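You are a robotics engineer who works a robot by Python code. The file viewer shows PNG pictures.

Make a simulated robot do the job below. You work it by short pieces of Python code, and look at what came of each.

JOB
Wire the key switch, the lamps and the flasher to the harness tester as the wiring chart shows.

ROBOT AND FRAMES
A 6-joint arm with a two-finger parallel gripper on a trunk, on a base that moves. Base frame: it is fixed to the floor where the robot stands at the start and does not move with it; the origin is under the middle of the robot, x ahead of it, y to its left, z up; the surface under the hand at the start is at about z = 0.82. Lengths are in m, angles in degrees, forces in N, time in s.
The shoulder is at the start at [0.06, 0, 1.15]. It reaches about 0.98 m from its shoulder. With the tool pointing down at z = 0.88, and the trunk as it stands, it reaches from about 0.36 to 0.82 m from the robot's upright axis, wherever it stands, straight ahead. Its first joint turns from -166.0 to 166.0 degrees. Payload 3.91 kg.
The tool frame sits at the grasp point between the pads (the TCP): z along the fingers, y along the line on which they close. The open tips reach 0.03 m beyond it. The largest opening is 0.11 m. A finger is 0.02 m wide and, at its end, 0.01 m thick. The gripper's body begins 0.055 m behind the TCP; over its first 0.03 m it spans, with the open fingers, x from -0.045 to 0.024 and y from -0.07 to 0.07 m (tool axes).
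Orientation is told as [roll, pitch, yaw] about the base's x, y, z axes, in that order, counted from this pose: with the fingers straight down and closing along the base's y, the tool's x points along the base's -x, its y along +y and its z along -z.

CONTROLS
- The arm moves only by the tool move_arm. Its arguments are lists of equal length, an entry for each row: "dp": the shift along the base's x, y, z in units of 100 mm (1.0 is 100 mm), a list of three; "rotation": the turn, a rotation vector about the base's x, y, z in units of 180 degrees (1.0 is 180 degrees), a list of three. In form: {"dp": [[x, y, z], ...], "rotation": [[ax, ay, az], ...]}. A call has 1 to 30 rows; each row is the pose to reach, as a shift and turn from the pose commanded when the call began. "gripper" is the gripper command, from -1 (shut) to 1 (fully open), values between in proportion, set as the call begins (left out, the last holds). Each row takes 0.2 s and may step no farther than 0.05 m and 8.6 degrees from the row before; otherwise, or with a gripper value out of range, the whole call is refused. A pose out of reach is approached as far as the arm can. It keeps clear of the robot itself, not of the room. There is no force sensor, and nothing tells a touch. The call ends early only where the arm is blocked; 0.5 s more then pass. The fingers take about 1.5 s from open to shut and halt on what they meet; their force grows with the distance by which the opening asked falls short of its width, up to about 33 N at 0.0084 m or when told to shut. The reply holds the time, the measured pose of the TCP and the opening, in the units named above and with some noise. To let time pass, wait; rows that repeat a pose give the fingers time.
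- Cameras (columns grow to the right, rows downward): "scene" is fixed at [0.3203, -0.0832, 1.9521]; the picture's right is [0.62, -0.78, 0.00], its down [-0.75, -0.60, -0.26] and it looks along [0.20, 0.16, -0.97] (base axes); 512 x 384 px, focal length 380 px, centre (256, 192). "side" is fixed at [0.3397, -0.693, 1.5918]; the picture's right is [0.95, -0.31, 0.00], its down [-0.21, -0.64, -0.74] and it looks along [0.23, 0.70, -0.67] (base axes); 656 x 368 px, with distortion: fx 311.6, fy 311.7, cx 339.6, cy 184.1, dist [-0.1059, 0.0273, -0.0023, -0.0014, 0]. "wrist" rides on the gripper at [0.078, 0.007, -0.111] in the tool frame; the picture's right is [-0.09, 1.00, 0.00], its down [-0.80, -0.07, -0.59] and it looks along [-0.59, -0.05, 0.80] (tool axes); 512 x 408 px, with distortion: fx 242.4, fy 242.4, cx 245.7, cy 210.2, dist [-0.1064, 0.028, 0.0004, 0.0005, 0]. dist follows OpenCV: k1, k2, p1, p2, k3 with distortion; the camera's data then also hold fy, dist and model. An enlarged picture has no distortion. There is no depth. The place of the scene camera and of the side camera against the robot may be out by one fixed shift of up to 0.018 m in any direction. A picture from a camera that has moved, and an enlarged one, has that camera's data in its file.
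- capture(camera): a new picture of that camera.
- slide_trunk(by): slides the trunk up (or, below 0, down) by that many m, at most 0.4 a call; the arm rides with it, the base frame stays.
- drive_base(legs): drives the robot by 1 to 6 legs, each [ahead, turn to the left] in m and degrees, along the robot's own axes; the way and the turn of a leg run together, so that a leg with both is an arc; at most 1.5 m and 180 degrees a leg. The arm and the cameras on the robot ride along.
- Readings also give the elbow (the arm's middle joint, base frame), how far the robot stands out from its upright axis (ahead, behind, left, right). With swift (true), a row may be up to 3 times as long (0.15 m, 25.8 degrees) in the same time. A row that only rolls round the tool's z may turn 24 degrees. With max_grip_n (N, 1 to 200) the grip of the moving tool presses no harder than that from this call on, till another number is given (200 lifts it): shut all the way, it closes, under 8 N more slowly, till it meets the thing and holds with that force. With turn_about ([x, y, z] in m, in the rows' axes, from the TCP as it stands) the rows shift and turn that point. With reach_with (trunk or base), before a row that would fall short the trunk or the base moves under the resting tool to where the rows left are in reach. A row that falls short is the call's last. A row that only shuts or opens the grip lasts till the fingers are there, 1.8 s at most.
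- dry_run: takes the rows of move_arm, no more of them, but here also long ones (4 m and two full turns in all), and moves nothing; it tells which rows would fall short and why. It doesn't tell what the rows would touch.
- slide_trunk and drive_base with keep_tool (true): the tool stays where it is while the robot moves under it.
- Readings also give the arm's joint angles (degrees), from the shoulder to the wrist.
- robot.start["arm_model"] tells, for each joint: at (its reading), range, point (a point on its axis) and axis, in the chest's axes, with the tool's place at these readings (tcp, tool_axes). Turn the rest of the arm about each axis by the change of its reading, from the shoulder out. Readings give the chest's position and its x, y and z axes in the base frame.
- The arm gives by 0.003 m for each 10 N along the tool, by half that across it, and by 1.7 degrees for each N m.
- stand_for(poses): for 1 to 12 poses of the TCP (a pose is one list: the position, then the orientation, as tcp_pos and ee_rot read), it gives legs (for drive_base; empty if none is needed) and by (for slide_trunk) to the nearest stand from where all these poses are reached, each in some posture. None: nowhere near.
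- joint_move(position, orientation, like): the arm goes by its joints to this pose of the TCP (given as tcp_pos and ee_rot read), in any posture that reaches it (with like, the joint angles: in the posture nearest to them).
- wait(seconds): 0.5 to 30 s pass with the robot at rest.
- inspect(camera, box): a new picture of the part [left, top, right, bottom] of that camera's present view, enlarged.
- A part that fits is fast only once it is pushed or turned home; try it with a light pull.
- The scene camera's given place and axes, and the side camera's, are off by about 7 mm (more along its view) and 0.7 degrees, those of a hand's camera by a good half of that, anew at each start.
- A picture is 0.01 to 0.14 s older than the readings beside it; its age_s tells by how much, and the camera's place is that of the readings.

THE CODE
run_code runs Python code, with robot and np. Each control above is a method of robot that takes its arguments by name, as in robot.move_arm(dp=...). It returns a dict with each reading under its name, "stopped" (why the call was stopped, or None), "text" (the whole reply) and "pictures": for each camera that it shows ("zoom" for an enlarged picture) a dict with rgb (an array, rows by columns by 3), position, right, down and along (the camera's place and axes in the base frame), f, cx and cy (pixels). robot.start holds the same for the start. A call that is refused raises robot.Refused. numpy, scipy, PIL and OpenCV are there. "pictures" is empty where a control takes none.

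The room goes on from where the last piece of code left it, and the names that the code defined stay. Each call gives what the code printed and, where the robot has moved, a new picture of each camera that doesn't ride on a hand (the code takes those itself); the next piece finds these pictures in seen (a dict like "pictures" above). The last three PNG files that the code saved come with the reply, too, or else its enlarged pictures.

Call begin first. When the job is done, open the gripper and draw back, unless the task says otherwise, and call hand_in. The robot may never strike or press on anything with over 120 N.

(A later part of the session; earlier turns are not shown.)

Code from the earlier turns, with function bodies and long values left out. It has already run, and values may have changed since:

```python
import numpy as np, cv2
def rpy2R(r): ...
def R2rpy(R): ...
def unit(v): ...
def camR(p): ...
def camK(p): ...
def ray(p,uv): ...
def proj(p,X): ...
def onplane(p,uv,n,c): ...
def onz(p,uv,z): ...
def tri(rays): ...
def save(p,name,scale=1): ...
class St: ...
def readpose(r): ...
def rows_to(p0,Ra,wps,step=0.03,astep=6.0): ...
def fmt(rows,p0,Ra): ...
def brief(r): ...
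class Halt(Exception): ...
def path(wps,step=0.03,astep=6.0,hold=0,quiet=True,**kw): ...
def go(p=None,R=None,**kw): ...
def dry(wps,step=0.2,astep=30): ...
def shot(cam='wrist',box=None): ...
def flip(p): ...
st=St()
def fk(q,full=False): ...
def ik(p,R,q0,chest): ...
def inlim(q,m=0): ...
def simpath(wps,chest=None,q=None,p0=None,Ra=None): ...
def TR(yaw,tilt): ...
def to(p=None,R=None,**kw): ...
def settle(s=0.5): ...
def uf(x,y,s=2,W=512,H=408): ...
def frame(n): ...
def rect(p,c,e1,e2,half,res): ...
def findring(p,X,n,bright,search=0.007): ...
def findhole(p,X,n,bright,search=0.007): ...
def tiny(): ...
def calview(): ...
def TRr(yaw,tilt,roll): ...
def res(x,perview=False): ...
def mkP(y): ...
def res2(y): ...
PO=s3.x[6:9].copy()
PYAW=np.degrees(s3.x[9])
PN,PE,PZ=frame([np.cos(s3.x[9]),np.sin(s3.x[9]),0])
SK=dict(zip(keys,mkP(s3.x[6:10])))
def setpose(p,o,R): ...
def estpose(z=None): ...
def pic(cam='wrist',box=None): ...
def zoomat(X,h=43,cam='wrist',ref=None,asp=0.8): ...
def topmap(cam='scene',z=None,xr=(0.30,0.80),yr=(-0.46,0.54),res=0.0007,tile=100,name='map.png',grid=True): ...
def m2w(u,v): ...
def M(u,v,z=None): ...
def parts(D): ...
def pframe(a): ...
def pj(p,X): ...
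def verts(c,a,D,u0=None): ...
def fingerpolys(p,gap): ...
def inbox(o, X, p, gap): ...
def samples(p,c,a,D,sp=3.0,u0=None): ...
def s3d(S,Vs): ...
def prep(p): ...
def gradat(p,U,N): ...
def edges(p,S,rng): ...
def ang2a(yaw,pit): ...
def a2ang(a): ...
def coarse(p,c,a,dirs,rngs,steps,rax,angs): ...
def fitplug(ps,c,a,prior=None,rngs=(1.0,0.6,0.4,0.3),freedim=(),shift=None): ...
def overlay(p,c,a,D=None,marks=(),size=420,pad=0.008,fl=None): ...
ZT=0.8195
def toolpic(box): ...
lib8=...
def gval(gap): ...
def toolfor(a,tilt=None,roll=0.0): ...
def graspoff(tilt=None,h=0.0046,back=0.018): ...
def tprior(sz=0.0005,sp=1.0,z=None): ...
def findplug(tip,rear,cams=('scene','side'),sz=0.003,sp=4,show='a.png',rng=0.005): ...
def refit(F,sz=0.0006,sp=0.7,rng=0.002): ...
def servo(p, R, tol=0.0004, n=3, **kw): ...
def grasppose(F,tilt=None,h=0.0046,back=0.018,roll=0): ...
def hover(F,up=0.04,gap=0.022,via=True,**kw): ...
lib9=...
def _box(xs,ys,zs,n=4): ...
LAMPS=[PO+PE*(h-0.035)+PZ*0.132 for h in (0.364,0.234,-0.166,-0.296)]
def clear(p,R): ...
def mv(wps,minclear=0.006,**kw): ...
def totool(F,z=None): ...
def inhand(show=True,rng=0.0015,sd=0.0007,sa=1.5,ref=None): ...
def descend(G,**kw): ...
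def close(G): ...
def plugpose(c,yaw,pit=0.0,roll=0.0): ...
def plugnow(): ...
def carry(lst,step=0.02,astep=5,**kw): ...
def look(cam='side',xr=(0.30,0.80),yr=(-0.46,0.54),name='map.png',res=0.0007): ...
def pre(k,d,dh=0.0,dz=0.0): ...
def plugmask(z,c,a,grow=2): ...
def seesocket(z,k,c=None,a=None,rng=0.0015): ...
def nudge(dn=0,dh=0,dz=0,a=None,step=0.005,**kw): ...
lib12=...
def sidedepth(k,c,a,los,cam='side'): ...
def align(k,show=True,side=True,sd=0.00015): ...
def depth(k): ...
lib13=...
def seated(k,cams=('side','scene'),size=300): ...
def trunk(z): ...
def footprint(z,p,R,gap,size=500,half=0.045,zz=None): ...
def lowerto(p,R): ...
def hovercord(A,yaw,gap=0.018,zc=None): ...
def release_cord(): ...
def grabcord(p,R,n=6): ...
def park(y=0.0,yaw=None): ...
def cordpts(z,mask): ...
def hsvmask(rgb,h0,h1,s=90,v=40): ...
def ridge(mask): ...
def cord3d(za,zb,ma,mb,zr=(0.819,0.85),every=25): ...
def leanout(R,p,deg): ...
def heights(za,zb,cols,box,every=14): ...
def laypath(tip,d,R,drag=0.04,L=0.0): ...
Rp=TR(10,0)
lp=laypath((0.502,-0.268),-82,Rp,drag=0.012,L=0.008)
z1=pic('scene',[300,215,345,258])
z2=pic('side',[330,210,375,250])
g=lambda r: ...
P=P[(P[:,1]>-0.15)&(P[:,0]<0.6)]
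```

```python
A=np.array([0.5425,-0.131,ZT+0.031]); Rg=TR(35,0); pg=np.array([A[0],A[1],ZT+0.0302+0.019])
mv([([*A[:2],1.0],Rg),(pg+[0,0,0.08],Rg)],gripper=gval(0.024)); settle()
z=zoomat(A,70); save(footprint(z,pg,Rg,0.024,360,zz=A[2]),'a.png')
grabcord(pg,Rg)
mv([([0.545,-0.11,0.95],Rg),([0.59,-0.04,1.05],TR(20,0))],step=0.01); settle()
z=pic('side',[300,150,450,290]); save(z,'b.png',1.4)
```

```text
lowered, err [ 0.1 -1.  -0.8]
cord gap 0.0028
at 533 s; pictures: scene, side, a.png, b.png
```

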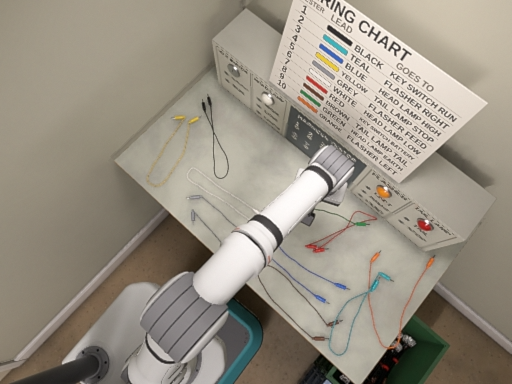

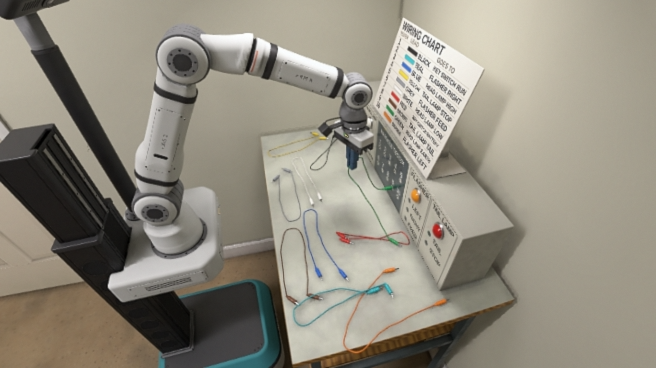

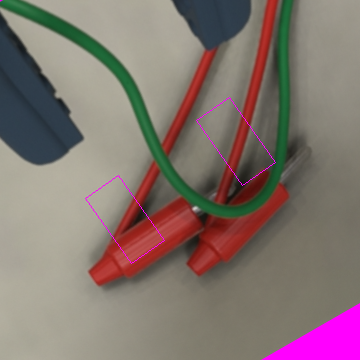

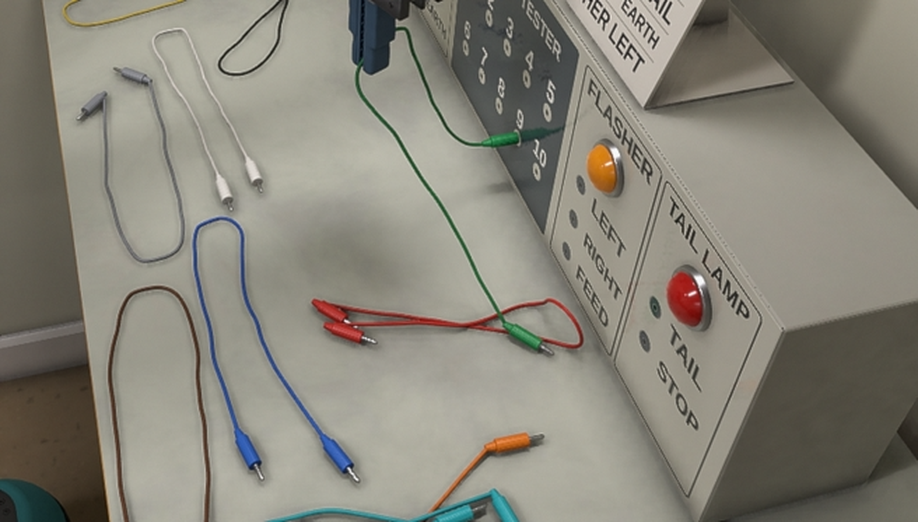

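```python
mv([([0.635,0.03,1.095],TR(10,0))],step=0.01); settle()
z1=pic('side',[320,140,450,270])
mv([([0.63,0.10,1.04],TR(10,0)),([0.62,0.15,0.96],TR(10,0)),([0.615,0.165,0.88],TR(10,0))],step=0.01); settle()
z2=pic('side',[310,140,440,270])
save(np.hstack([z1['rgb'],z2['rgb']]),'b.png',1.2)
```

```text
at 548 s; pictures: scene, side, b.png
```

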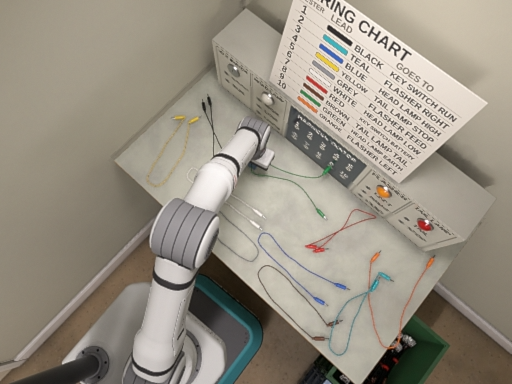

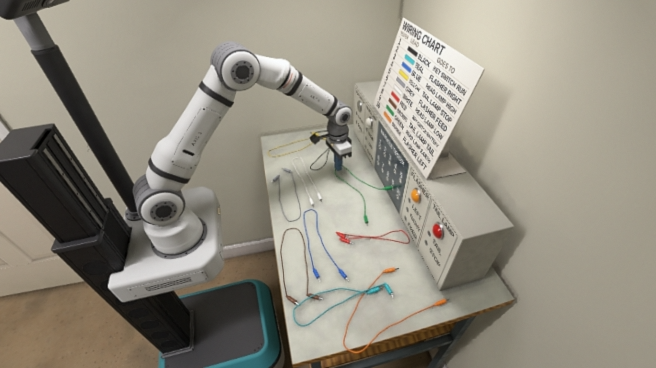

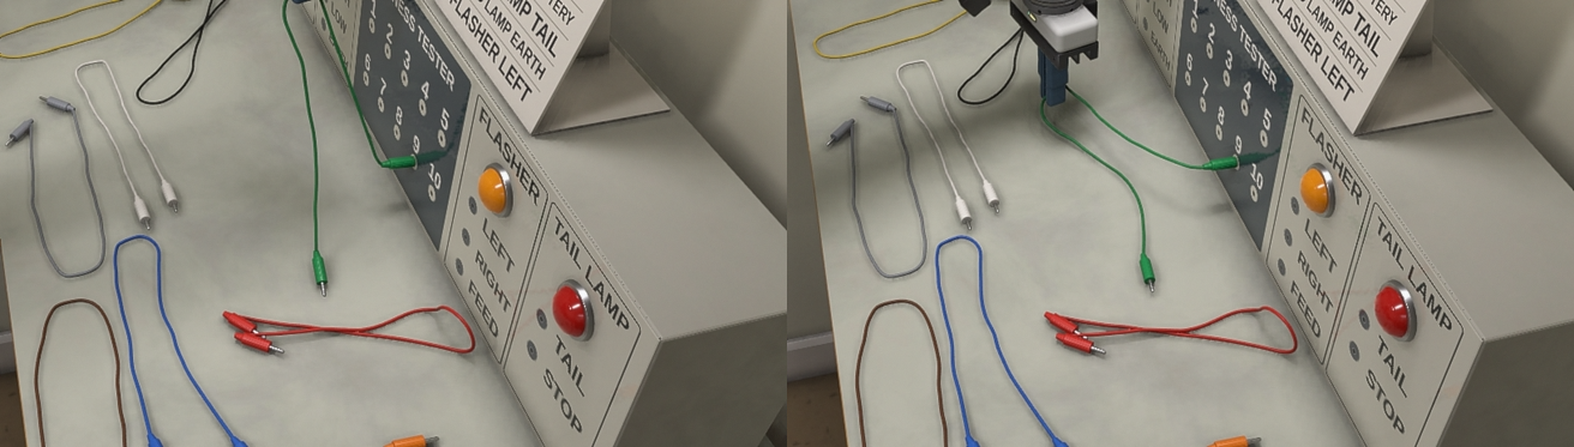

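```python
to(st.p+[0,0,-0.015],step=0.01); release_cord()
to(st.p+[0,0,0.08],step=0.015); to([0.45,0.1,1.08],TR(0,5)); trunk(0.80)
def park(y=0.0,yaw=None):
    hi=st.r['chest position'][2]>0.9
    mv([([*st.p[:2],max(st.p[2],1.02)],st.R),([0.27 if hi else 0.33,y,1.15 if hi else 1.10],TR(PYAW if yaw is None else yaw,0 if hi else 8))],step=0.04,astep=8); settle()
park(0.0); look('scene')
```

```text
release 0.0029 0.0054 0.0164
t=563.6 p=[0.449, 0.1001, 1.0798] rpy=[0.2, -4.9, 0.1] gap=0.0164 j=[-14.9, -2.3, 0.0, 85.8, -1.1, 91.7, 14.8] stop=None [0.0002, 0.0001, 0.8028]
at 571 s; pictures: scene, side, map.png
```

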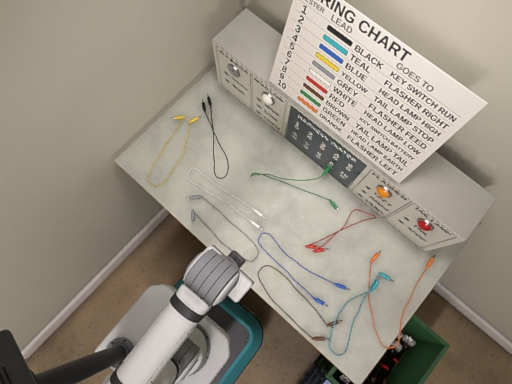

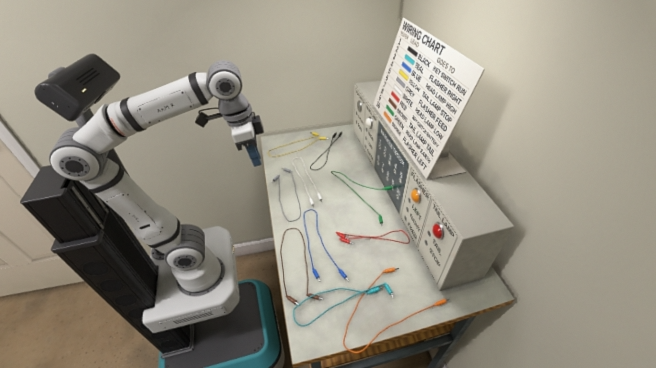

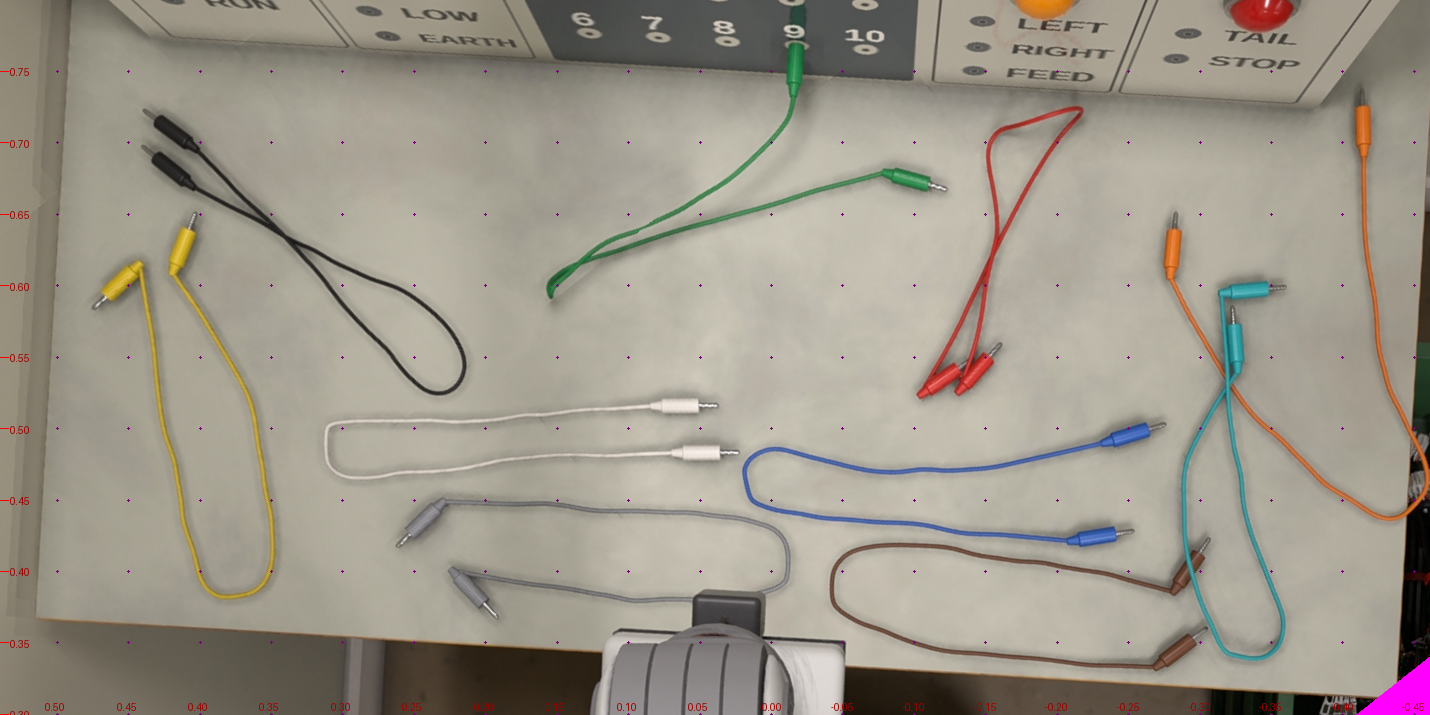

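```python
def tipz(tilt,cl=0.0007): t=np.radians(tilt); return ZT+cl+0.0302*np.cos(t)+0.0105*np.sin(t)
Rg=TR(0,12); p=np.array([0.695,-0.066,tipz(12)])
mv([([0.66,-0.066,1.0],Rg),(p+[0,0,0.03],Rg)],gripper=gval(0.002)); settle(); print(clear(p,Rg))
lowerto(p,Rg)
to(st.p+[-0.10,0.0,0.0002],step=0.01); settle()
to(st.p+[0.006,0,0.06],step=0.015); park(0.0); look('scene',xr=(0.45,0.78),yr=(-0.25,0.30))
```

```text
[0.0135 0.0352 0.0808 0.524 ]
lowered, err [-0.1 -0.7 -0.1]
at 590 s; pictures: scene, side, map.png
```

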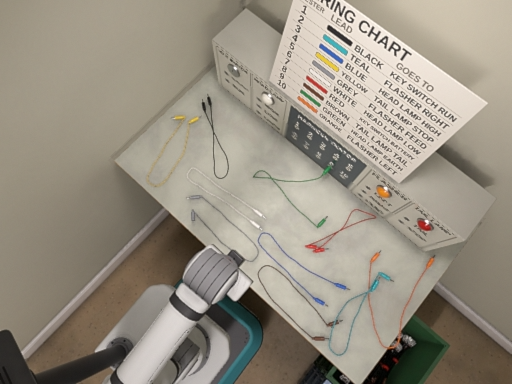

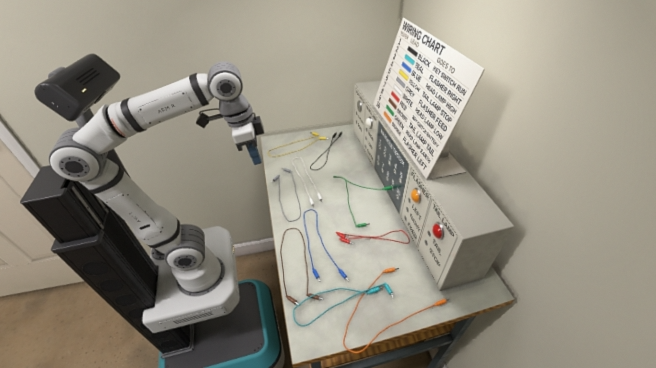

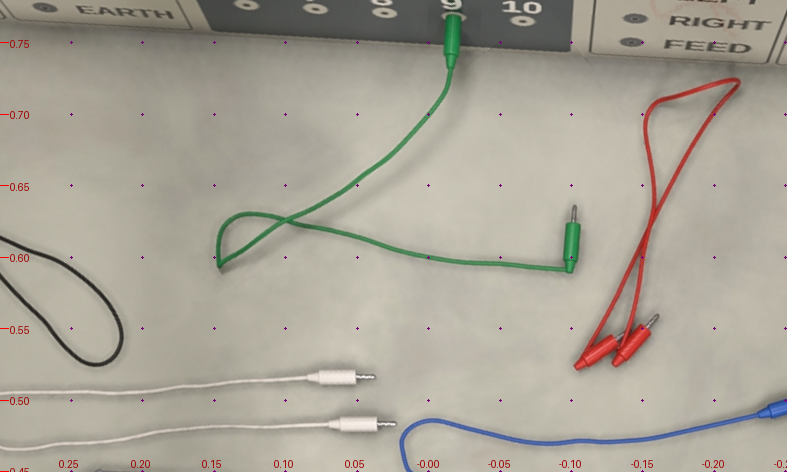

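```python
lib18=r'''
def pick(F,gap=0.022,**kw):
    G=hover(F,gap=gap,**kw); im=np.hstack(st.ims); G2=descend(G,**kw); im2=overlay(G2['z'],G2['c'],G2['a'],size=300)
    st.plug=totool(G2); st.plug[0][1]=0; a=st.plug[1].copy(); a[1]=0; st.plug=(st.plug[0],unit(a))
    to(gripper=-1,hold=3,max_grip_n=200); settle(); print('gap',st.r['finger_gap'])
    if not 0.0085<st.r['finger_gap']<0.0108: save(np.hstack([im,im2,cv2.resize(flip(zoomat(G2['c'],43)),(375,300))]),'a.png'); raise Halt()
    to(st.p+[0,0,0.025],step=0.0125); settle(); inhand(show=False,sd=0.0002)
    save(np.hstack([im,im2,cv2.resize(st.ih,(300,300))]),'a.png')
def approach(k):
    e,a,S=align(k,show=False); im=st.al
    if S is None or S['n'][0]<12 or np.abs(e[1:]).max()>0.004: save(st.al,'b.png'); print('socket not seen well'); raise Halt()
    nudge(e[0]-0.007,e[1],e[2],a); e,a,S=align(k,show=False)
    nudge(e[0]-0.003,e[1],e[2]); e,a,S=align(k,show=False)
    for i in range(3):
        if np.abs(e[1:]).max()<0.00045: break
        nudge(min(0.0004,e[0]-0.0015),e[1],e[2]); e,a,S=align(k,show=False)
    save(np.hstack([im[:,:400],st.al]),'b.png'); return e
def depth(k):
    t,R=estpose(); c=t+R@st.plug[0]; return np.round([(SK[k]-c)@PN*1000,(st.p-t)@PN*1000],2)
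def pushin(k,e):
    d0=depth(k); nudge(e[0]+0.005,e[1]*0.7,e[2]*0.7,step=0.003); d=depth(k); print('start',d0,'half',d)
    if d[1]-d0[1]>2.5 or d[0]>11.3:
        e,a,S=align(k); print('BLOCKED?'); raise Halt()
    nudge(d[0]/1000+0.0025,step=0.003); d=depth(k); print('push',d)
    for i in range(3):
        if d[0]<0.9 and d[1]-d0[1]>3.2: break
        if d[1]-d0[1]>7: break
        nudge(0.0015,step=0.003); d=depth(k); print('push',d)
    nudge(-(d[1]-d0[1])/1000-0.0008,step=0.003); d2=depth(k); print('light pull',d2)
    nudge(0.0008,step=0.003); return d,d2
def letgo(k,gap=0.019,back=0.05,up=0.03):
    to(gripper=gval(gap),hold=3); settle()
    to(st.p-st.R[:,2]*0.028,step=0.01); to(st.p-PN*back+PZ*up); settle()
    im=seated(k); save(im,'c.png'); return im
'''
open('lib18.py','w').write(lib18); exec(lib18)
F=findplug(m2w(575,205),m2w(570,272))
pick(F)
carry([([0.62,-0.05,0.93],0),([0.61,0.12,0.93],20),([0.65,0.24,0.90],10),(pre('EARTH',0.05,dz=0.01),PYAW),(pre('EARTH',0.014),PYAW)])
e=approach('EARTH')
```

```text
plug [ 0.623  -0.1013  0.8243] [-4.7  0.1] [0.93, 0.98] 4.65
refit [ 0.6217 -0.1009  0.825 ] [-4.8  0.2] [0.82] d [-1.3  0.4  0.7]
refit [ 0.6212 -0.1007  0.8252] [-4.9 -0.2] [0.94] d [-0.5  0.2  0.3]
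at grasp, err [0.2 0.7 0.4]
gap 0.009
inhand c [-9.37  0.02 36.84] tilt 33.2 yaw -0.0 [0.93] d [-0.36  0.02 -0.21]
t=607.5 p=[0.7048, 0.2598, 0.8801] rpy=[0.2, -33.3, -3.4] gap=0.0090 j=[-26.6, 29.9, 0.0, 78.3, -22.9, 44.4, 42.6] stop=None
inhand c [-9.39 -0.08 36.8 ] tilt 33.0 yaw -0.2 [0.95] d [-0.02 -0.1  -0.05]
align EARTH dist 15.42  need h 1.60 z -0.42 mm; yaw err -0.1 pitch 0.2 (array([0.15, 0.38]), (27, 36)) side t 2.5 u 0.2 sc 3.6 x1.4
inhand c [-9.38 -0.02 36.76] tilt 32.8 yaw -0.1 [0.89] d [ 0.01  0.06 -0.03]
align EARTH dist 4.58  need h -1.49 z 0.68 mm; yaw err -0.0 pitch 0.5 (array([0.69, 0.51]), (74, 15)) side t 2.2 u 0.0 sc 4.2 x1.7 used
inhand c [-10.19  -0.23  37.98] tilt 32.3 yaw -0.2 [0.82] d [-0.   -0.13 -0.09]
align EARTH dist 3.00  need h 0.21 z -0.27 mm; yaw err -0.2 pitch 1.1 (array([0.45, 0.36]), (37, 14)) side t 0.5 u 0.2 sc 4.6 x1.5
at 610 s; pictures: scene, side, a.png, b.png
```

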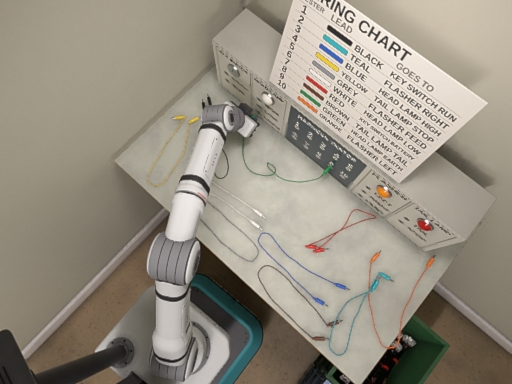

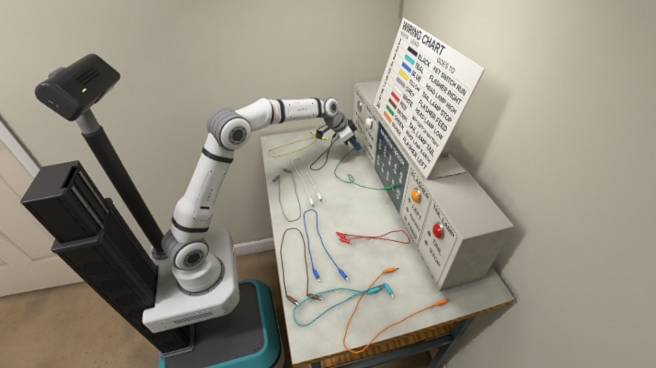

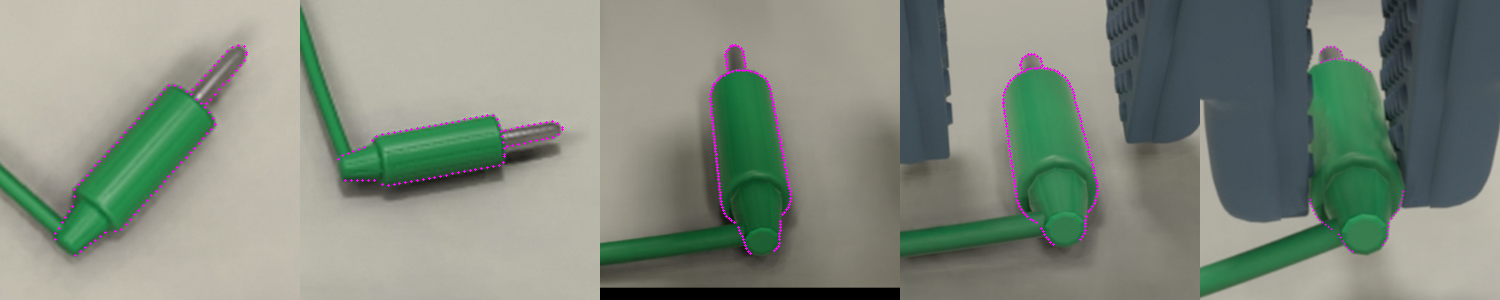

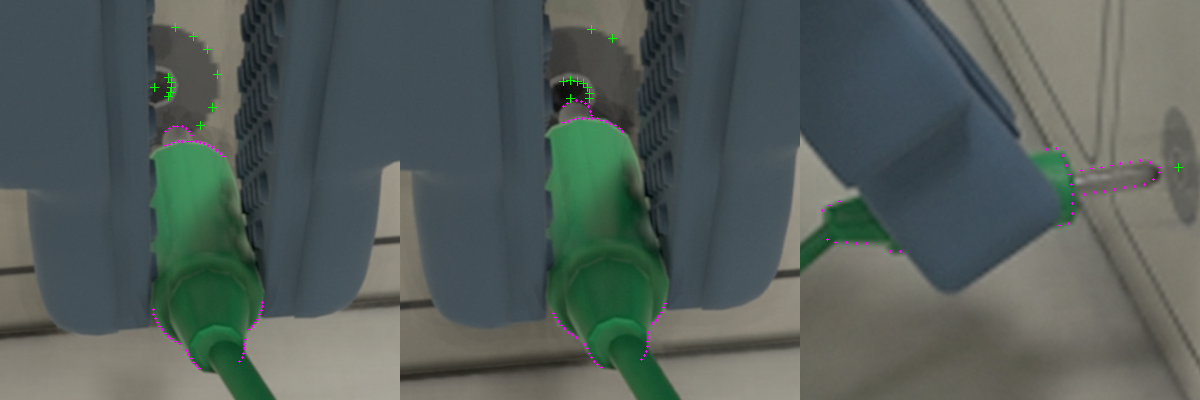

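```python
lib12=lib12.replace("D[2]>2.0 and D[3]>1.5 and abs(D[0])<0.0027","D[2]>2.0 and D[3]>1.35 and abs(D[0])<0.0028"); exec(lib12)
lib8=lib8.replace("def refit(F,sz=0.0006,sp=0.7","def refit(F,sz=0.00012,sp=0.5"); exec(lib8)
pushin('EARTH',e); letgo('EARTH')
park(0.0); save(np.hstack([seated('EARTH'),seated('9')]),'c.png'); look('scene')
```

```text
start [17.13  0.49] half [10.06  1.4 ]
CLEAR FAIL panel,lamp,table,wall [0.0243 0.0059 0.0873 0.1959] [1 1 0 1] 2
Traceback (most recent call last):
  File "code74", line 4, in <module>
    pushin('EARTH',e); letgo('EARTH')
    ~~~~~~^^^^^^^^^^^
  File "code30", line 6, in nudge
    to(p,R,step=step,**kw); settle()
    ~~^^^^^^^^^^^^^^^^^^^^
  File "code9", line 8, in to
    return mv([(st.p if p is None else np.array(p,float), st.R if R is None else R)],**kw)
Halt
at 611 s; pictures: scene, side
```

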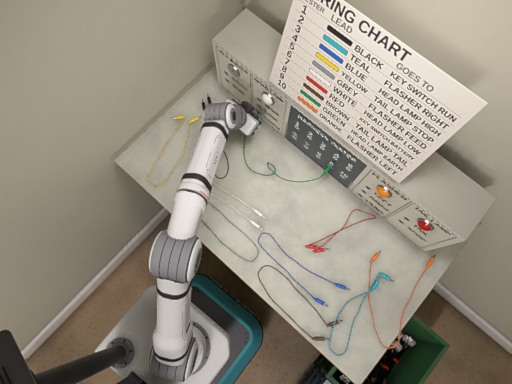

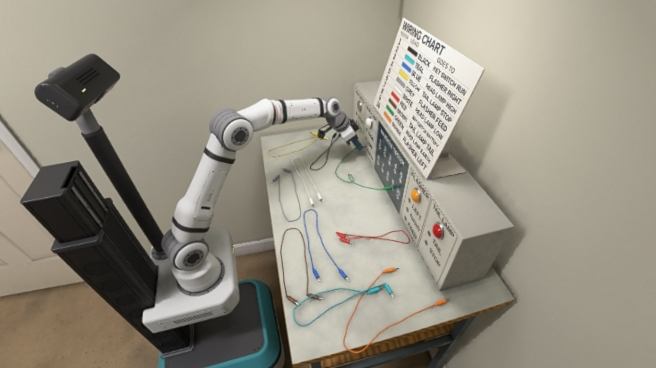

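```python
t,Rt=estpose(); ims=[]
for cam in ['side','scene']:
    z=zoomat(LAMPS[1]-PN*0.03-PZ*0.02,24,cam); prep(z); im=cv2.resize(z['rgb'],None,fx=1.3,fy=1.3)
    B=np.array([[x,y,zz] for x in(-0.05,) for y in(-0.028,0.028) for zz in(-0.125,-0.075)])@Rt.T+t
    th=np.linspace(0,np.pi,12); L=np.vstack([LAMPS[1]-PN*0.024*np.sin(x)+e_*0.024*np.cos(x) for x in th for e_ in (PZ,PE)])
    for X,col in[(B,(255,0,255)),(L,(255,0,0))]:
        for u in (pj(z,X)+0.5)*1.3-0.5: cv2.circle(im,tuple(np.round(u).astype(int)),2,col,-1)
    ims.append(im[:520])
save(np.hstack(ims),'a.png')
```

```text
Traceback (most recent call last):
  File "code75", line 10, in <module>
    save(np.hstack(ims),'a.png')
         ~~~~~~~~~^^^^^
ValueError: all the input array dimensions except for the concatenation axis must match exactly, but along dimension 0, the array at index 0 has size 485 and the array at index 1 has size 499
at 611 s; pictures: 1100_zoom.png, 1102_zoom.png
```

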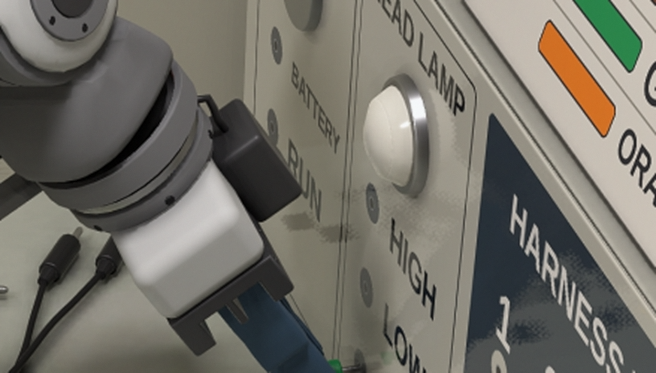

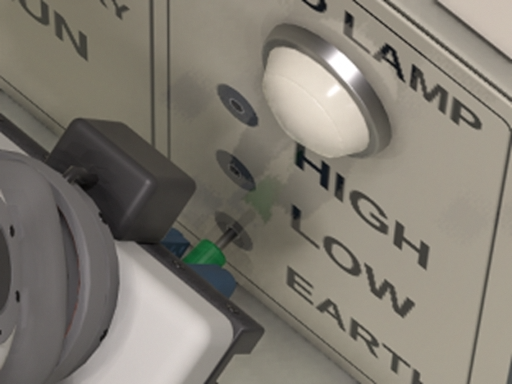

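```python
za=zoomat(LAMPS[1]-PN*0.03-PZ*0.02,24,'side'); zb=zoomat(LAMPS[1]-PN*0.03-PZ*0.02,24,'scene')
X,e_=tri([ray(za,(305,194)),ray(zb,(195,187))]); print('box corner tool',Rt.T@(X-t),e_)
X,e_=tri([ray(za,(364,135)),ray(zb,(285,120))]); print('lamp apex',(X-PO)@PN,(X-PO)@PE,(X-PO)@PZ,e_)
def hs(ims,h=None):
    h=h or max(i.shape[0] for i in ims); return np.hstack([cv2.resize(i,(int(i.shape[1]*h/i.shape[0]),h)) for i in ims])
save(hs(ims,460),'a.png')
```

```text
box corner tool [-0.0435 -0.0147 -0.0573] [0.000930451044482115, 0.0009304510444821722]
lamp apex -0.016791839417343926 0.20227993858381565 0.13186601217770877 [0.0003196491821486596, 0.0003196491821486278]
at 611 s; pictures: a.png
```

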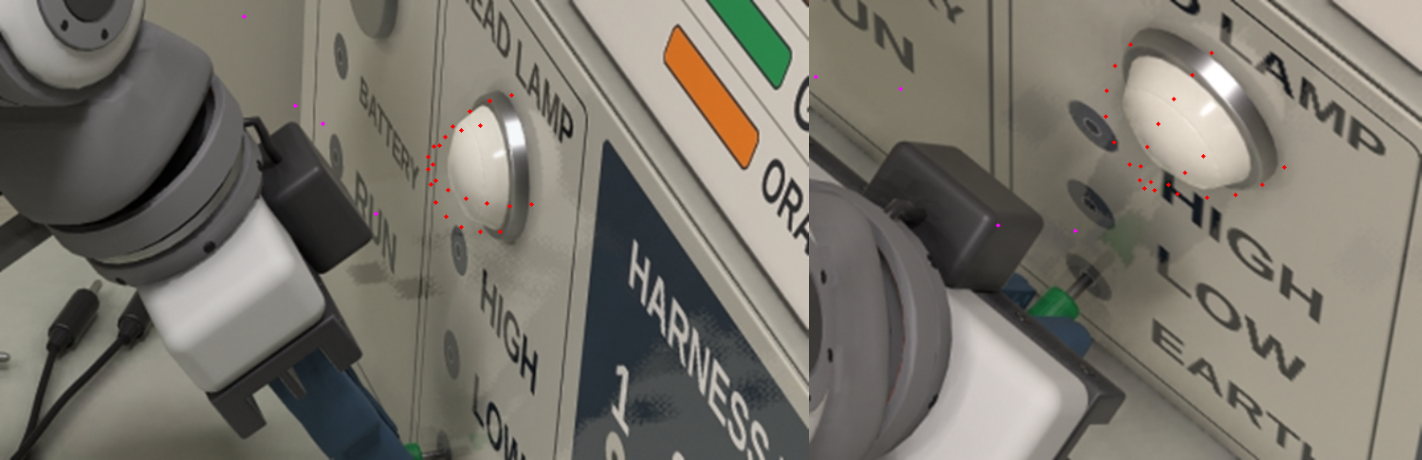

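```python
lib9=lib9.replace("_box((-0.026,0.026),(-0.07,0.07),(-0.11,-0.055)),_box((-0.05,-0.024),(-0.028,0.028),(-0.125,-0.075),3)","_box((-0.024,0.024),(-0.07,0.07),(-0.10,-0.033),5),_box((-0.045,-0.024),(-0.02,0.02),(-0.10,-0.055),3)").replace("h-0.035","h-0.032").replace("-0.024-rad","-0.021-rad"); exec(lib9)
for k in ['EARTH','LOW','HIGH','1','6','BATT','TAIL']: print(k,clear(*plugpose(SK[k],PYAW)))
lib18=lib18.replace("""    nudge(d[0]/1000+0.0025,step=0.003)""","""    return pushhome(k,d0)
def pushhome(k,d0):
    d=depth(k); nudge(d[0]/1000+0.0025,step=0.003)""").replace("step=0.003","step=0.003,minclear=-0.002"); exec(lib18)
pushhome('EARTH',[17.13,0.49]); letgo('EARTH')
park(0.0); save(np.hstack([seated('EARTH'),seated('9')]),'c.png'); look('scene')
```

```text
EARTH [0.0201 0.0168 0.0758 0.1959]
LOW [0.0201 0.0031 0.1158 0.1959]
HIGH [0.0201 0.0096 0.1558 0.1959]
1 [0.0201 0.0357 0.1708 0.3379]
6 [0.0201 0.0381 0.1008 0.3379]
BATT [0.0201 0.0096 0.1558 0.0659]
TAIL [0.0201 0.0096 0.1558 0.7259]
push [0.42 4.09]
light pull [0.44 0.01]
seat EARTH [('side', 0.3, 5.0), ('scene', 0.6, 5.0)]
seat EARTH [('side', -1.3, 5.0), ('scene', -0.3, 5.0)]
seat 9 [('side', 0.7, 5.0), ('scene', 0.9, 5.0)]
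at 623 s; pictures: scene, side, c.png, map.png
```

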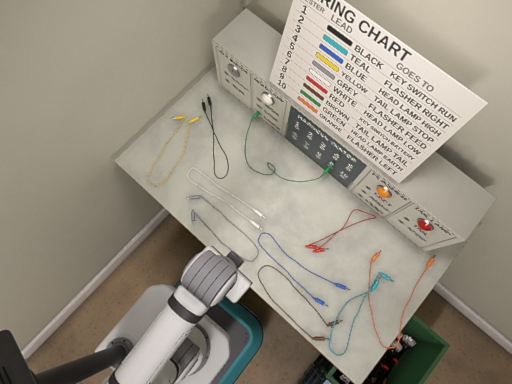

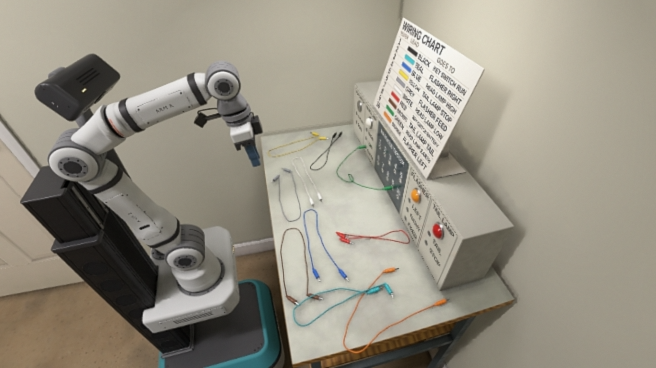

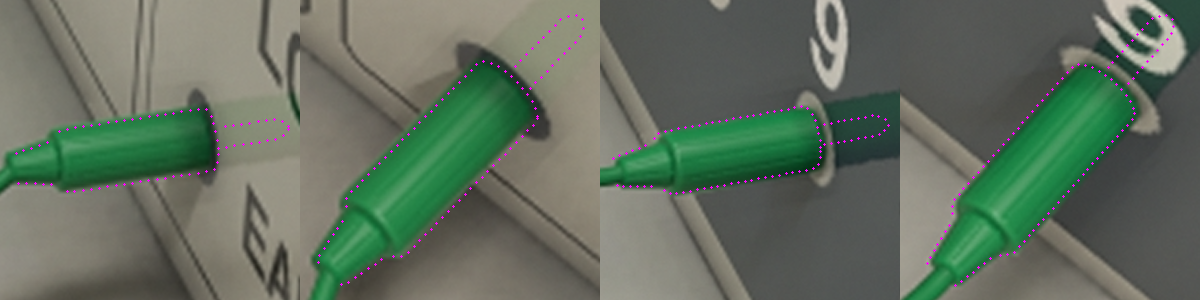

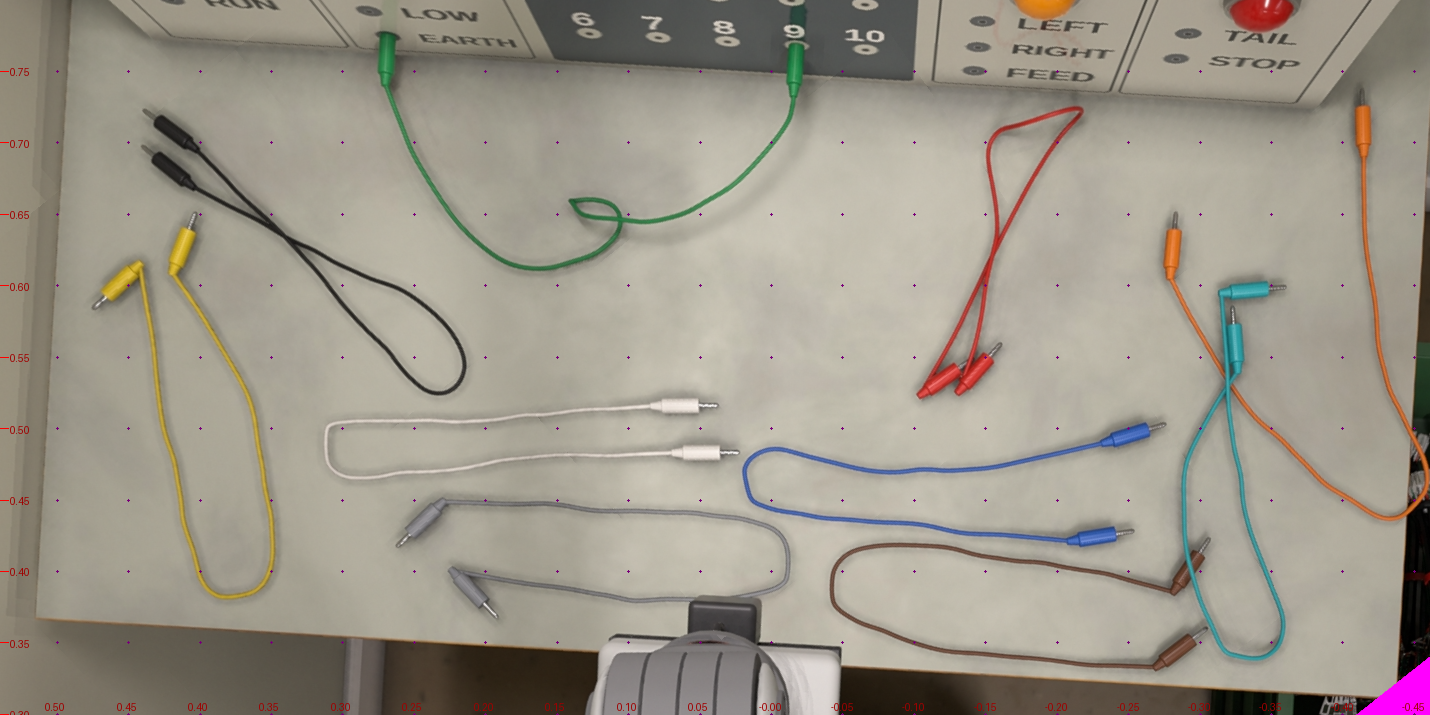

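```python
lib13=lib13.replace("np.minimum(gradat(z,pj(z,X+a*t+v*u)[None],S[None,:,6:8]),5).mean()","(np.sqrt(gradat(z,pj(z,X+a*t+v*u)[None],S[None,:,6:8]))[0]*(0.3+np.abs(S[:,6:8]@unit(np.diff(pj(z,np.array([c,c+a*0.01])),axis=0)[0])))).mean()").replace("def park(","def park_old("); exec(lib13)
w=pic(); col=w['rgb'][200:330,250].astype(int).sum(1); print([(200+i,int(v)) for i,v in enumerate(col)][30:100:2])
for v in [238,243,248,290,295]:
    o,d=ray(w,(250,v)); o=w['R'].T@(o-w['tcp']); d=w['R'].T@d; print(v,[(o+d*(x-o[0])/d[0]).round(4) for x in (0.024,)])
F=findplug(M(718,406),M(652,406))
pick(F)
```

```text
[(230, 593), (232, 593), (234, 588), (236, 580), (238, 553), (240, 542), (242, 465), (244, 180), (246, 127), (248, 128), (250, 124), (252, 127), (254, 128), (256, 128), (258, 134), (260, 137), (262, 143), (264, 154), (266, 164), (268, 178), (270, 200), (272, 202), (274, 201), (276, 194), (278, 182), (280, 167), (282, 150), (284, 141), (286, 140), (288, 113), (290, 84), (292, 80), (294, 75), (296, 147), (298, 209)]
238 [array([ 0.024 ,  0.0065, -0.0525])]
243 [array([ 0.024 ,  0.0065, -0.0549])]
248 [array([ 0.024 ,  0.0065, -0.0572])]
290 [array([ 0.024 ,  0.0062, -0.0732])]
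295 [array([ 0.024 ,  0.0062, -0.0748])]
plug [0.5165 0.0514 0.8238] [-89.7   1.7] [0.75, 0.82] 4.11
refit [0.516  0.0486 0.8237] [-89.8   1.4] [0.53] d [-0.5 -2.8 -0.1]
refit [0.5157 0.0491 0.8237] [-89.6   1.2] [0.62] d [-0.2  0.5 -0. ]
at grasp, err [-0.3  0.1 -0.9]
gap 0.0098
inhand c [-8.27 -0.24 37.86] tilt 32.7 yaw -0.3 [0.73] d [-0.04 -0.24 -0.08]
at 635 s; pictures: scene, side, a.png
```

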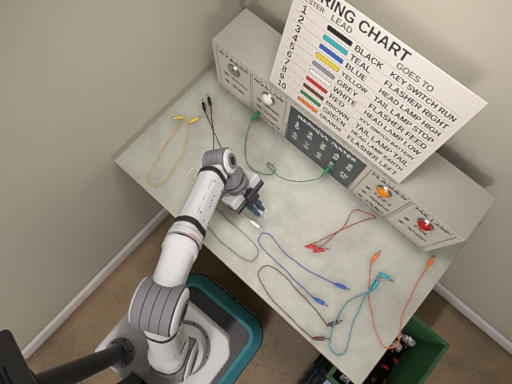

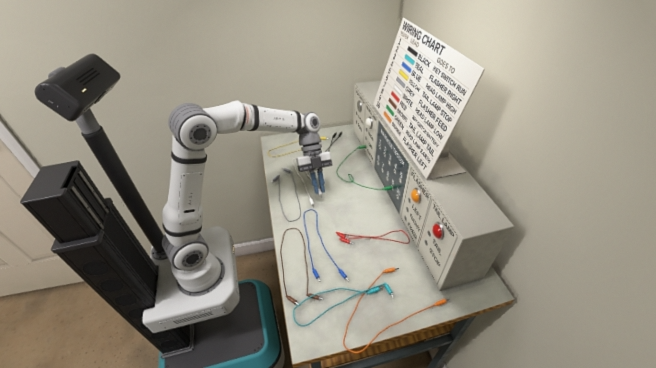

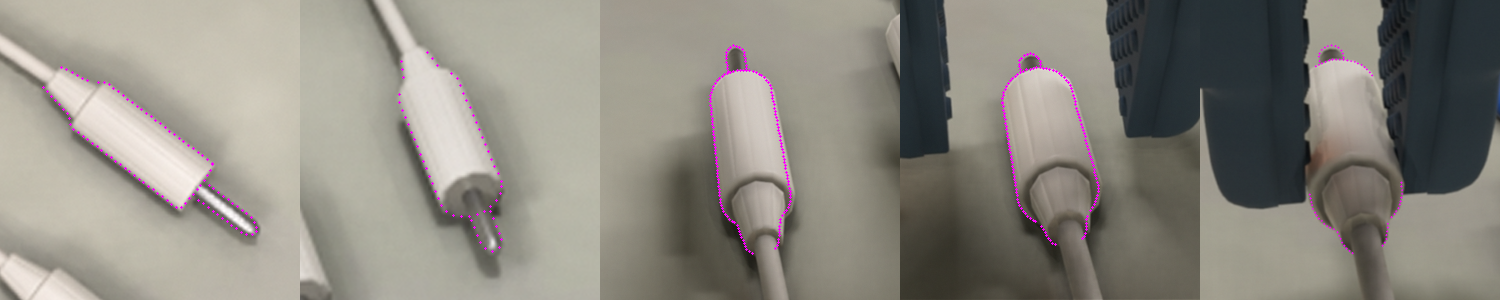

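```python
lib9=lib9.replace("(-0.10,-0.033),5)","(-0.10,-0.053),5)"); exec(lib9); print(clear(*plugpose(SK['LOW'],PYAW)))
carry([([0.53,0.07,0.93],-80),([0.62,0.2,0.93],-30),(pre('LOW',0.06,dz=0.015),PYAW),(pre('LOW',0.014),PYAW)])
e=approach('LOW')
```

```text
[0.0192 0.0025 0.1294 0.1959]
t=640.8 p=[0.7073, 0.2641, 0.9169] rpy=[-0.2, -33.0, -3.2] gap=0.0098 j=[-26.7, 29.5, 0.0, 72.8, -20.9, 50.2, 39.5] stop=None
inhand c [-8.25 -0.31 37.82] tilt 32.3 yaw -0.7 [0.58] d [ 0.02 -0.07 -0.03]
align LOW dist 14.54  need h -0.04 z 2.15 mm; yaw err -0.6 pitch 0.7 (array([0.38, 0.31]), (70, 34)) side t -1.0 u 0.4 sc 3.4 x1.7 used
inhand c [-7.87 -0.3  37.19] tilt 32.1 yaw -0.5 [0.71] d [ 0.02 -0.04 -0.03]
align LOW dist 7.31  need h -0.04 z -0.97 mm; yaw err 0.1 pitch 0.1 (array([-0.11, -0.24]), (62, 21)) side t -0.0 u 0.4 sc 3.0 x1.7 used
inhand c [-7.88 -0.28 37.19] tilt 32.2 yaw -0.6 [0.75] d [-0.01  0.02 -0.  ]
align LOW dist 2.81  need h 1.01 z -0.84 mm; yaw err 0.0 pitch 0.1 (array([ 0.53, -0.56]), (31, 18)) side t 0.3 u 0.4 sc 3.1 x1.7 used
inhand c [-7.98 -0.28 37.32] tilt 31.9 yaw -0.4 [0.74] d [ 0.01  0.01 -0.05]
align LOW dist 1.69  need h -1.23 z -0.48 mm; yaw err 0.2 pitch 0.4 (array([ 0.34, -0.61]), (54, 19)) side t 0.1 u 0.4 sc 3.1 x1.6 used
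inhand c [-8.01 -0.25 37.37] tilt 31.8 yaw -0.3 [0.7] d [ 0.    0.04 -0.01]
align LOW dist 1.35  need h 0.59 z 0.02 mm; yaw err 0.3 pitch 0.5 (array([ 0.27, -0.47]), (38, 16)) side t -0.4 u 0.4 sc 3.0 x1.6 used
inhand c [-7.86 -0.29 37.18] tilt 32.2 yaw -0.5 [0.63] d [ 0.01 -0.05  0.05]
align LOW dist 1.59  need h 0.64 z 0.11 mm; yaw err 0.1 pitch 0.1 (array([ 0.24, -0.44]), (39, 18)) side t -0.4 u 0.4 sc 3.3 x1.7 used
at 646 s; pictures: scene, side, b.png
```

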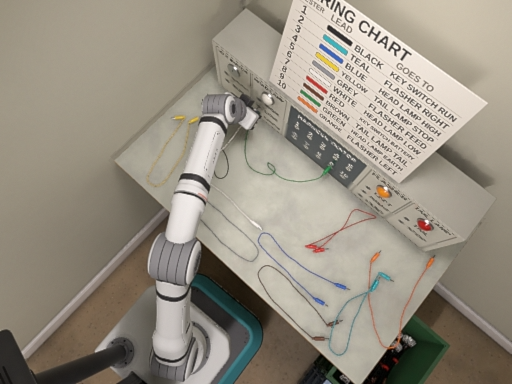

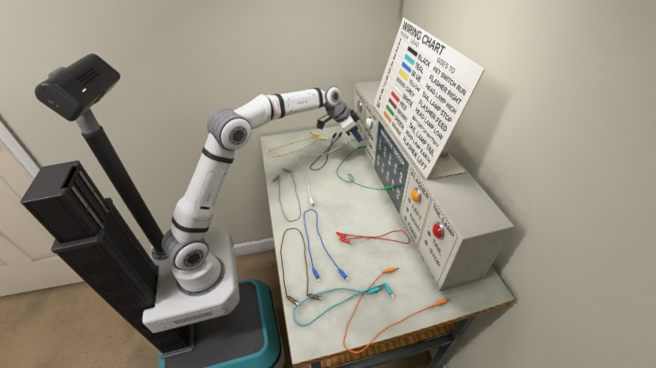

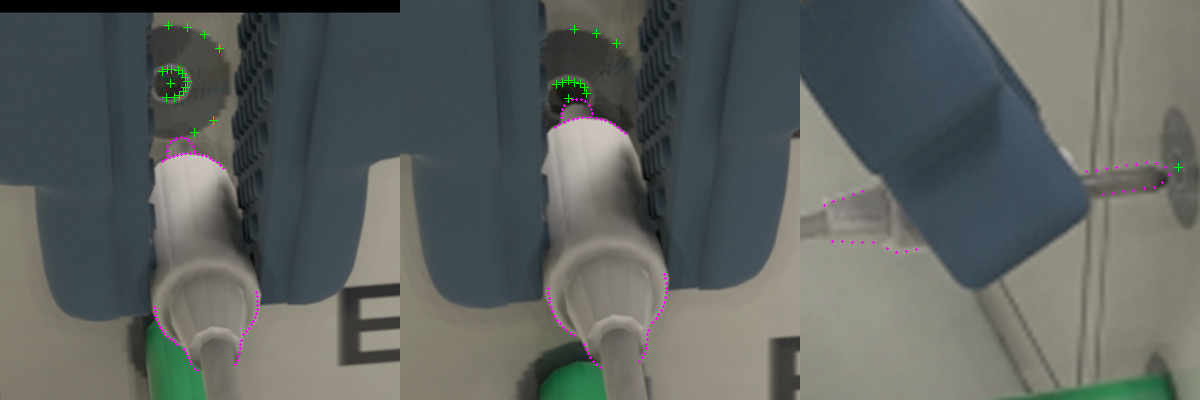

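```python
print(clear(*plugpose(SK['LOW'],PYAW,0,-8)))
carry([(pre('LOW',0.012),PYAW,0,-8)])
e=approach('LOW')
if np.abs(e[1:]).max()<0.0008:
    pushin('LOW',e); letgo('LOW'); park(0.0); look('scene')
```

```text
[0.0173 0.0111 0.1229 0.1789]
t=647.3 p=[0.7119, 0.2661, 0.9206] rpy=[-9.3, -32.0, 1.7] gap=0.0098 j=[-28.5, 32.5, 0.0, 67.5, -26.7, 57.6, 39.5] stop=None
inhand c [-7.72 -0.19 37.  ] tilt 32.6 yaw -0.5 [0.57] d [-0.01  0.08  0.05]
align LOW dist 11.06  need h 0.09 z -0.33 mm; yaw err -0.4 pitch -0.1 (array([-0.09,  0.55]), (76, 27)) side t -0.2 u 0.4 sc 2.7 x1.5 used
inhand c [-7.64 -0.18 36.87] tilt 32.6 yaw -0.5 [0.6] d [ 0.  0. -0.]
align LOW dist 7.63  need h -0.07 z -1.06 mm; yaw err 0.0 pitch 0.2 (array([0.06, 0.49]), (55, 20)) side t -0.2 u 0.4 sc 2.5 x1.5 used
inhand c [-7.6  -0.16 36.9 ] tilt 33.8 yaw -0.9 [0.72] d [-0.03  0.01  0.14]
align LOW dist 3.58  need h -0.53 z 1.34 mm; yaw err -0.4 pitch -1.0 (array([ 0.17, -0.24]), (94, 18)) side t 0.4 u 0.2 sc 2.7 x1.5 used
inhand c [-7.75 -0.12 37.18] tilt 34.2 yaw -1.0 [0.69] d [-0.    0.06  0.05]
align LOW dist 3.50  need h 0.80 z 0.74 mm; yaw err -0.5 pitch -1.3 (array([ 0.57, -0.43]), (52, 19)) side t 0.1 u 0.2 sc 2.9 x1.6 used
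inhand c [-7.82 -0.11 37.29] tilt 34.7 yaw -1.0 [0.68] d [-0.04  0.01  0.04]
align LOW dist 2.52  need h 0.07 z 0.24 mm; yaw err -0.6 pitch -1.8 (array([0.01, 0.06]), (51, 20)) side t -0.6 u 0.2 sc 2.8 x1.5 used
start [16.49 -0.09] half [9.43 0.28]
push [0.54 3.11]
push [0.29 4.26]
light pull [ 0.52 -0.13]
seat LOW [('side', 0.0, 1.1), ('scene', 0.1, 1.3)]
at 665 s; pictures: scene, side, b.png, c.png, map.png
```

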